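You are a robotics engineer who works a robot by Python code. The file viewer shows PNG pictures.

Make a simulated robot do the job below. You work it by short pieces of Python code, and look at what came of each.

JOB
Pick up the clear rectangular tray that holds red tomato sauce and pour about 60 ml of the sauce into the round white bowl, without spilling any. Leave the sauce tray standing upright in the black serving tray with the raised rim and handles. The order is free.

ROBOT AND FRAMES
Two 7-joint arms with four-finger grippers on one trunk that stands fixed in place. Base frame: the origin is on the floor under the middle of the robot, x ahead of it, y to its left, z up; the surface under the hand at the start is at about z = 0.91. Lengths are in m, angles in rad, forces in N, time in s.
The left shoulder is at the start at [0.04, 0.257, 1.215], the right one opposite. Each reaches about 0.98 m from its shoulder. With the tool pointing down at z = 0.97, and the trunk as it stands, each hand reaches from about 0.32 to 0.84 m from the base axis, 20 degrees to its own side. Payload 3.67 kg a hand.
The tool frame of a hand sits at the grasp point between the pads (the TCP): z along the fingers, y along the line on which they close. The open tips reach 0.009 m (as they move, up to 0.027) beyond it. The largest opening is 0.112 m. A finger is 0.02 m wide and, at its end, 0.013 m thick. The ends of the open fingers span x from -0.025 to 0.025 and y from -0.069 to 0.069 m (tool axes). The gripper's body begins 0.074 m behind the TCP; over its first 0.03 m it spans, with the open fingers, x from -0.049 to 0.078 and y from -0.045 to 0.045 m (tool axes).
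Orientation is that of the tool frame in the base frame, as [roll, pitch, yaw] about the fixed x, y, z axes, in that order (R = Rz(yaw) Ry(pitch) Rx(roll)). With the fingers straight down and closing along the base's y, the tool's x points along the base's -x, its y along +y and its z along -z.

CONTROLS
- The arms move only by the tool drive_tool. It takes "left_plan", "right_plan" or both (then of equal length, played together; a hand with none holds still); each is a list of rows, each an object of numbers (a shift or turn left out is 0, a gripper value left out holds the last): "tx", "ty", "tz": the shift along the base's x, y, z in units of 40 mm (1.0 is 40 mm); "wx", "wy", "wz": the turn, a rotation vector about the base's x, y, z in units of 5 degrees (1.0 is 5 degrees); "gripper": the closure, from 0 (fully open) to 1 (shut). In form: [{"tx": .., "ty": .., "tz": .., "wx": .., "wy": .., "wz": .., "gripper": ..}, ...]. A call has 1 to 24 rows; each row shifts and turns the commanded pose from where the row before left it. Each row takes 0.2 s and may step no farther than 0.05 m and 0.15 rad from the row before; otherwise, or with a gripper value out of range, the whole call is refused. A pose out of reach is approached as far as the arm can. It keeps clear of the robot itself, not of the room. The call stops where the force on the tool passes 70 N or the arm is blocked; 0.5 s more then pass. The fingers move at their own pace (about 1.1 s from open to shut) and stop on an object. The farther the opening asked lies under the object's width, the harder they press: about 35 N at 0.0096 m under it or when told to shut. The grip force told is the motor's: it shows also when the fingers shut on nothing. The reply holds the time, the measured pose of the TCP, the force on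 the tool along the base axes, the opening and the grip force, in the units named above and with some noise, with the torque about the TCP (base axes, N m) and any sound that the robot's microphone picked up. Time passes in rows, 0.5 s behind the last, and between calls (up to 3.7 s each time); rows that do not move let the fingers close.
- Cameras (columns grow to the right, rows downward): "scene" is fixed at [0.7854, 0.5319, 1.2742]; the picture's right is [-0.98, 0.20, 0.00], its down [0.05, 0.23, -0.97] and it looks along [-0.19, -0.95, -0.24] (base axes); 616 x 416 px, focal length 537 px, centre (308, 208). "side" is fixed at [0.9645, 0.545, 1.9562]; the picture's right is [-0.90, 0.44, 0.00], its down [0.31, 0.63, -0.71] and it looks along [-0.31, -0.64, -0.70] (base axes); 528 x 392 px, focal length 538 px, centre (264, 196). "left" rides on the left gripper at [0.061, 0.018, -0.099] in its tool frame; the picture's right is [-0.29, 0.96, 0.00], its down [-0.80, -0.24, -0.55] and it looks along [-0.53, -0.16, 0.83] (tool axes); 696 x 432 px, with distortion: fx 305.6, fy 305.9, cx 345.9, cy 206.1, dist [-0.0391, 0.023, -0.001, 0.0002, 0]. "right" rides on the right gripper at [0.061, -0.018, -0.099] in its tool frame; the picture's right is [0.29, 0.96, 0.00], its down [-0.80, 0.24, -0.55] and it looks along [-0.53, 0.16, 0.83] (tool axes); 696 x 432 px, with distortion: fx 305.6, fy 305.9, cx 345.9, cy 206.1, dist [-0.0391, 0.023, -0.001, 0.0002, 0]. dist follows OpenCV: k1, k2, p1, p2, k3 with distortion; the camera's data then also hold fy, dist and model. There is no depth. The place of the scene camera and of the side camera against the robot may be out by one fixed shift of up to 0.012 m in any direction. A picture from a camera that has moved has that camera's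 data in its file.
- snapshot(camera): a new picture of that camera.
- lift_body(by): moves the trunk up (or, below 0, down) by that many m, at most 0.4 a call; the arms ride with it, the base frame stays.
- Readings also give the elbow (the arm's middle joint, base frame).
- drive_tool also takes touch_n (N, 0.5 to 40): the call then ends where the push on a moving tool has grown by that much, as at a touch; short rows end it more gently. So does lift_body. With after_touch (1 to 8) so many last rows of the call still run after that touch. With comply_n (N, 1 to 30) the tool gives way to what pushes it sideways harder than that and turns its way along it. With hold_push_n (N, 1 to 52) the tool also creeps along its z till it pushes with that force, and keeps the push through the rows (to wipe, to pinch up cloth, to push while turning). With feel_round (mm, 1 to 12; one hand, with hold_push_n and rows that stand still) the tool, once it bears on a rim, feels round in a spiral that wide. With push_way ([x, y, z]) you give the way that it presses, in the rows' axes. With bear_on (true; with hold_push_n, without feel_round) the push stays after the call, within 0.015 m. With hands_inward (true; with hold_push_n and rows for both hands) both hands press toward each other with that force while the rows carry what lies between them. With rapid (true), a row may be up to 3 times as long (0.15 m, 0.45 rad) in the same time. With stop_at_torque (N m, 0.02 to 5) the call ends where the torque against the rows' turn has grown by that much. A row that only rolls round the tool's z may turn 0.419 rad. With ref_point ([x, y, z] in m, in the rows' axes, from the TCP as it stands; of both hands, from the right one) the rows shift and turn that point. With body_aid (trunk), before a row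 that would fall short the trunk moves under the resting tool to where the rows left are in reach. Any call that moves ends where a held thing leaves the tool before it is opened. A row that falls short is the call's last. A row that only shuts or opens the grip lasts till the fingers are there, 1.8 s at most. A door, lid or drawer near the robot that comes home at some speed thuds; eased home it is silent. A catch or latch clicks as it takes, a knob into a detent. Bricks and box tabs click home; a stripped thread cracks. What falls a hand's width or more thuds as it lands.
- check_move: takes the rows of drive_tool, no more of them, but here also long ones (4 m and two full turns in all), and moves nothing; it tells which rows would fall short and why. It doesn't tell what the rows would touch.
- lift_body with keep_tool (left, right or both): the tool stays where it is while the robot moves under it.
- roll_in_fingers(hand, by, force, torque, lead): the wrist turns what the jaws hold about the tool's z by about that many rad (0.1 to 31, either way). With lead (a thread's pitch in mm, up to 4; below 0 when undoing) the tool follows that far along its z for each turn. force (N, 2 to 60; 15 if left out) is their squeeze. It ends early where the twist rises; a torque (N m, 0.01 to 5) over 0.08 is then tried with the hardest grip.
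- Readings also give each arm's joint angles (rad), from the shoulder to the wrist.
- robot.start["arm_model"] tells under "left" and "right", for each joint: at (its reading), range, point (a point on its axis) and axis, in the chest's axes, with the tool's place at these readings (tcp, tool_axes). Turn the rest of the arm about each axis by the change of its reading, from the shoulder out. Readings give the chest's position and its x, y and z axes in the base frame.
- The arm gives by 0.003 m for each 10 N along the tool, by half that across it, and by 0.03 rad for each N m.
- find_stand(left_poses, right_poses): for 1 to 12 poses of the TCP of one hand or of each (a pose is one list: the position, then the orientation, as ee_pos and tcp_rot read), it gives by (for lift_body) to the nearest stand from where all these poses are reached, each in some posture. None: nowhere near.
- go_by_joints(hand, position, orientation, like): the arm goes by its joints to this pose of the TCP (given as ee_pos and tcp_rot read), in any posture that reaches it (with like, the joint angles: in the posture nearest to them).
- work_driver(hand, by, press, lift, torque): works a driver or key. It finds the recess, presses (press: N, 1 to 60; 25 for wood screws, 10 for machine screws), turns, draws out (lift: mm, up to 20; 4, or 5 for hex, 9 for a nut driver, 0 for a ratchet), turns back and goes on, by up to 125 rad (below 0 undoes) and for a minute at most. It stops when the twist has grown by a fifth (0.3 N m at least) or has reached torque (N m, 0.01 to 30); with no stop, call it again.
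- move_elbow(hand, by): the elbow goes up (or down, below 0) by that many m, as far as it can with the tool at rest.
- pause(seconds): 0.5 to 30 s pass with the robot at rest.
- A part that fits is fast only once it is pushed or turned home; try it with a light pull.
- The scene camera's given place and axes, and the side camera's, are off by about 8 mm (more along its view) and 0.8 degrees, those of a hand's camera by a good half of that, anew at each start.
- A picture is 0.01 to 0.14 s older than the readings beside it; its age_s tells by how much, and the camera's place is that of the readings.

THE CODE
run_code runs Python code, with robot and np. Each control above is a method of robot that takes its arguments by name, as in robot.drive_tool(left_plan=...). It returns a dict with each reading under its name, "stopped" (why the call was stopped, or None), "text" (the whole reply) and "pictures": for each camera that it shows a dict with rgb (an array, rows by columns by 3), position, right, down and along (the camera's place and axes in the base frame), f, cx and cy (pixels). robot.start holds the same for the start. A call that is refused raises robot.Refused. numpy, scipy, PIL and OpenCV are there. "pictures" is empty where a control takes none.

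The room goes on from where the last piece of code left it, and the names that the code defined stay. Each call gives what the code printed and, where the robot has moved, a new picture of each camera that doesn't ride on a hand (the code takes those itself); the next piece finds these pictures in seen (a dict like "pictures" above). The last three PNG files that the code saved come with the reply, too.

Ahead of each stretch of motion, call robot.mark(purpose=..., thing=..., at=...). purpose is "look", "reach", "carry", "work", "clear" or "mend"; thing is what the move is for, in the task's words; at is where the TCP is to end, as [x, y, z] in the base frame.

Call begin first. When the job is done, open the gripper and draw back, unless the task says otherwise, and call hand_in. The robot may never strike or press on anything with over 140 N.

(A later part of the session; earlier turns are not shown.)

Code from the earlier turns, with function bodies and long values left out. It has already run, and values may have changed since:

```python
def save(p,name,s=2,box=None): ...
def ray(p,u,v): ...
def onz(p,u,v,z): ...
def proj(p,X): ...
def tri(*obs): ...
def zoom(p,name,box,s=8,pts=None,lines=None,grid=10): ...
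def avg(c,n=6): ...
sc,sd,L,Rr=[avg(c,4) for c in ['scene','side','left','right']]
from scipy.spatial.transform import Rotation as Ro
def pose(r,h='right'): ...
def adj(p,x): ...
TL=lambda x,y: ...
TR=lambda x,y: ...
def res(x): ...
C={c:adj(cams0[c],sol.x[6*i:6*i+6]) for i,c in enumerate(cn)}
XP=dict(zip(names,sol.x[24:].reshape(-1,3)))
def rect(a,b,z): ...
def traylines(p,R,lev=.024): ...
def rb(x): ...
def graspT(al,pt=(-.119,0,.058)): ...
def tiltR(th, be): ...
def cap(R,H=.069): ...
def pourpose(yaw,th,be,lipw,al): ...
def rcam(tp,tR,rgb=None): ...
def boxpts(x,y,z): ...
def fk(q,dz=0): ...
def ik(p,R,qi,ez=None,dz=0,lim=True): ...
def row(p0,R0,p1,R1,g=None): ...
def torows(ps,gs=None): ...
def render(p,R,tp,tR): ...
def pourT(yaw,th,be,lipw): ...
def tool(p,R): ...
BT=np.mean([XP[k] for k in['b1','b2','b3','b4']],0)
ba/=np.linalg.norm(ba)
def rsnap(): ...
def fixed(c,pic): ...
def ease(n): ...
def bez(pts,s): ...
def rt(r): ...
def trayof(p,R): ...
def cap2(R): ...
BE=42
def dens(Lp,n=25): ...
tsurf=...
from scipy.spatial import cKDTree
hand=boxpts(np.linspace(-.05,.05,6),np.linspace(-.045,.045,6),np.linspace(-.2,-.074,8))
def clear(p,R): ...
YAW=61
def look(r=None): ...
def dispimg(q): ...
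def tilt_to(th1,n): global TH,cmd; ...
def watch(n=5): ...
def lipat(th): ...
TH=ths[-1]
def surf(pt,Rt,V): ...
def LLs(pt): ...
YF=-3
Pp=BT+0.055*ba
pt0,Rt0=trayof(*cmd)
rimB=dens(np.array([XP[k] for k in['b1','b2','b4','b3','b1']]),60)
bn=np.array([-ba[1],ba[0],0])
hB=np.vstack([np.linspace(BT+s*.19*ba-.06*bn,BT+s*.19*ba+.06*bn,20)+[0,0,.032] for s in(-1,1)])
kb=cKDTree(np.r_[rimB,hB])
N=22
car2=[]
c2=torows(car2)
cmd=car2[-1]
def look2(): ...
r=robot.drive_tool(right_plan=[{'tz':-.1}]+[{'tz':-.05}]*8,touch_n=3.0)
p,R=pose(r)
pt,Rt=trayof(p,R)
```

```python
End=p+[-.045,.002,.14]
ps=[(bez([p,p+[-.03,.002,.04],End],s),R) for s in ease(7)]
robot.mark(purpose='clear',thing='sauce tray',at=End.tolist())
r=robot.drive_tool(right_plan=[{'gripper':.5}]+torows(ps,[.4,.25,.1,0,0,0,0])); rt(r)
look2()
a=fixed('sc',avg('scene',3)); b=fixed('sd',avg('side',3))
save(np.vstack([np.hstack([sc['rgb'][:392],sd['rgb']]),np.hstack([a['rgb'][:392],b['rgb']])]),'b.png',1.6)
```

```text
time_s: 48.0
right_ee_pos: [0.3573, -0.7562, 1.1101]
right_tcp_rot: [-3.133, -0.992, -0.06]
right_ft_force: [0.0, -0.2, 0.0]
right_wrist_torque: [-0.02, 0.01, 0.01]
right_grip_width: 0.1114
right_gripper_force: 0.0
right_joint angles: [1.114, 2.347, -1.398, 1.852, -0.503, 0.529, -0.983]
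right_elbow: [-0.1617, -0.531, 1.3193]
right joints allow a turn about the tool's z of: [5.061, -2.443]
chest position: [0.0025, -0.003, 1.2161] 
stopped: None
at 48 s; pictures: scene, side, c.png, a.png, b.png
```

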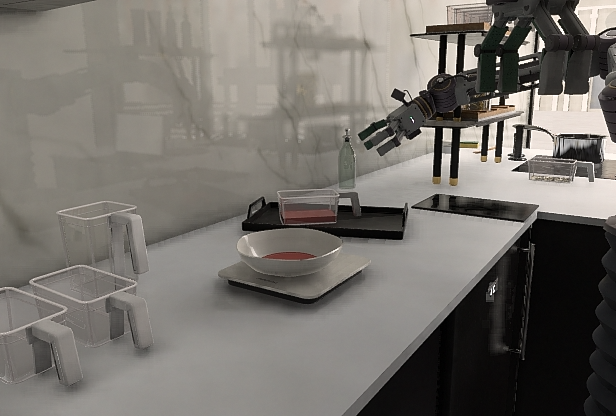

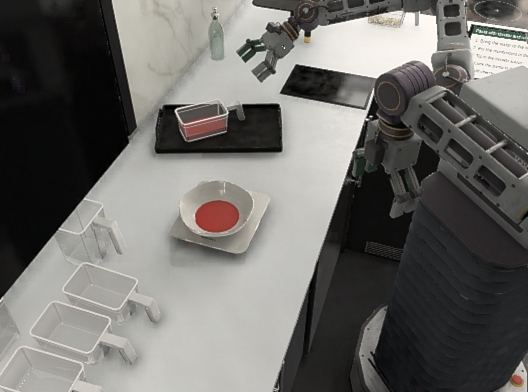

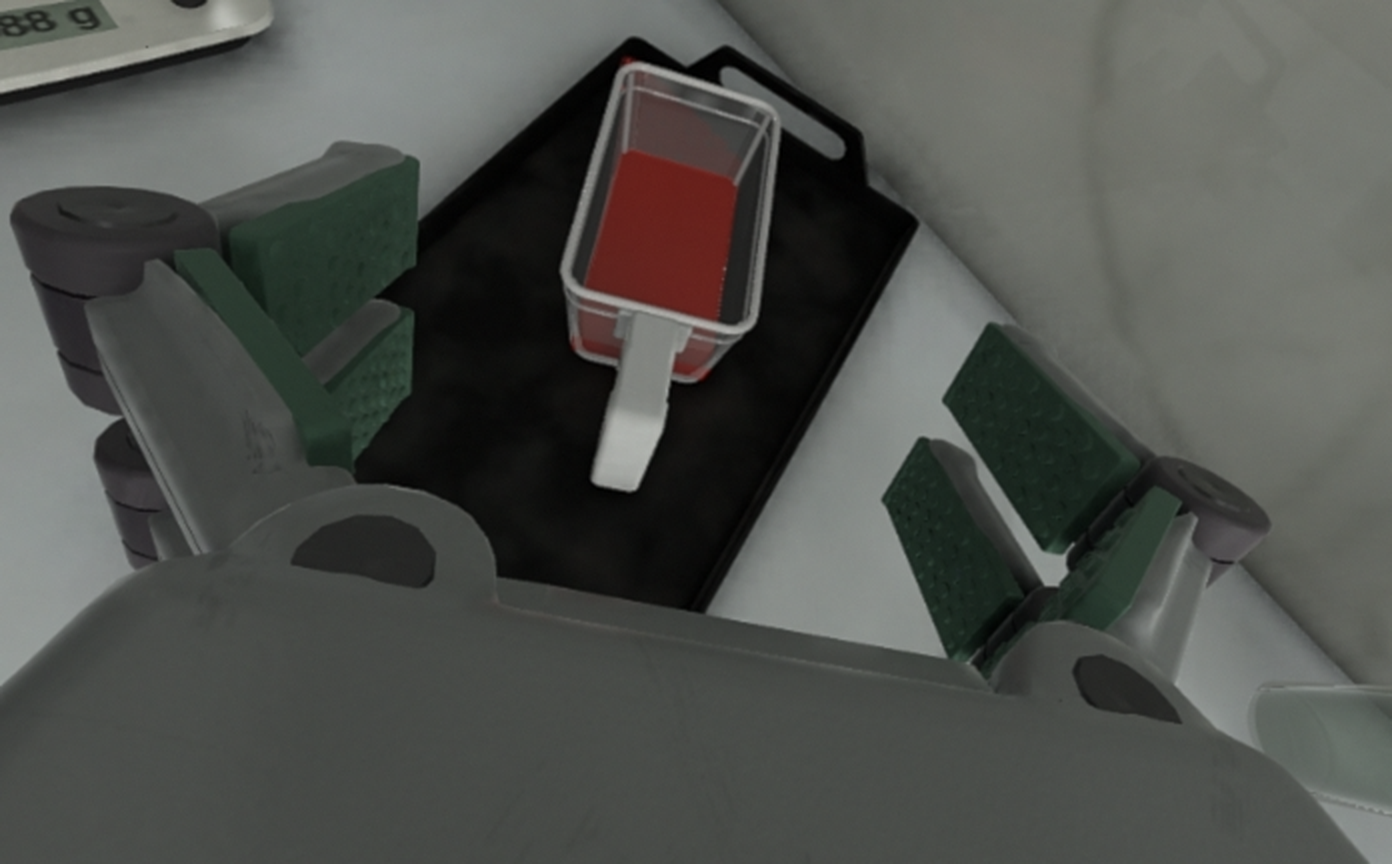

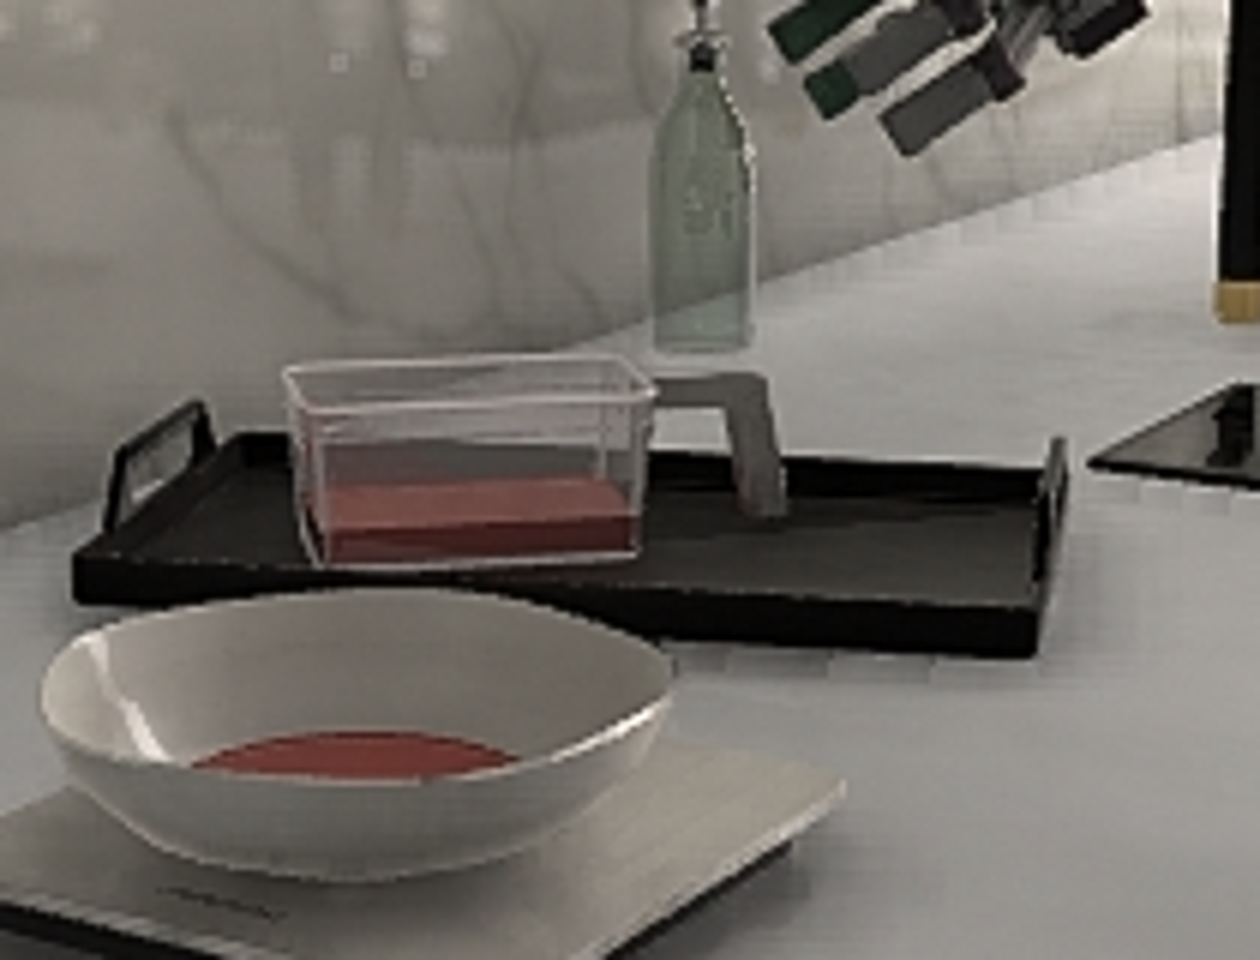

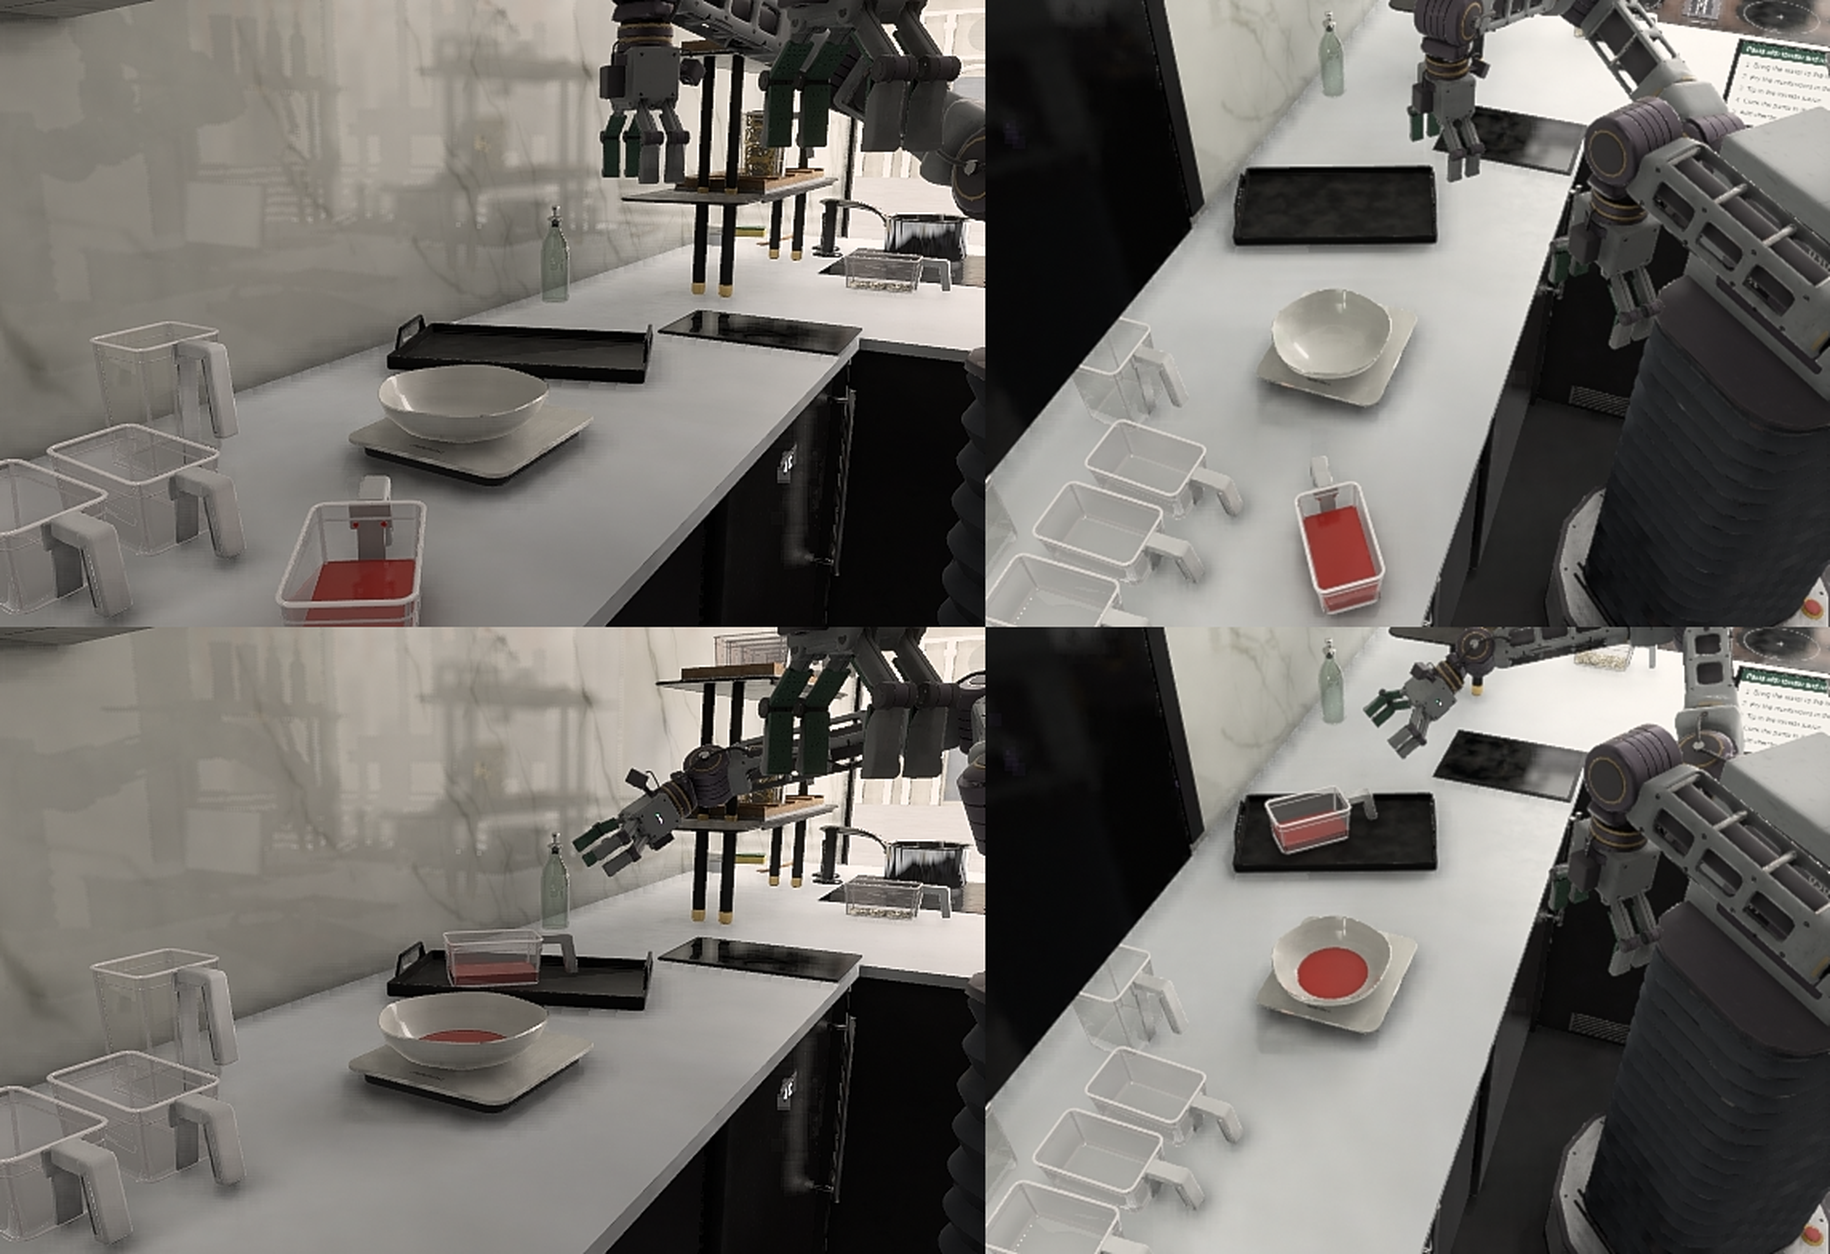

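Request:
hand_in()

```text
Handed in.
```

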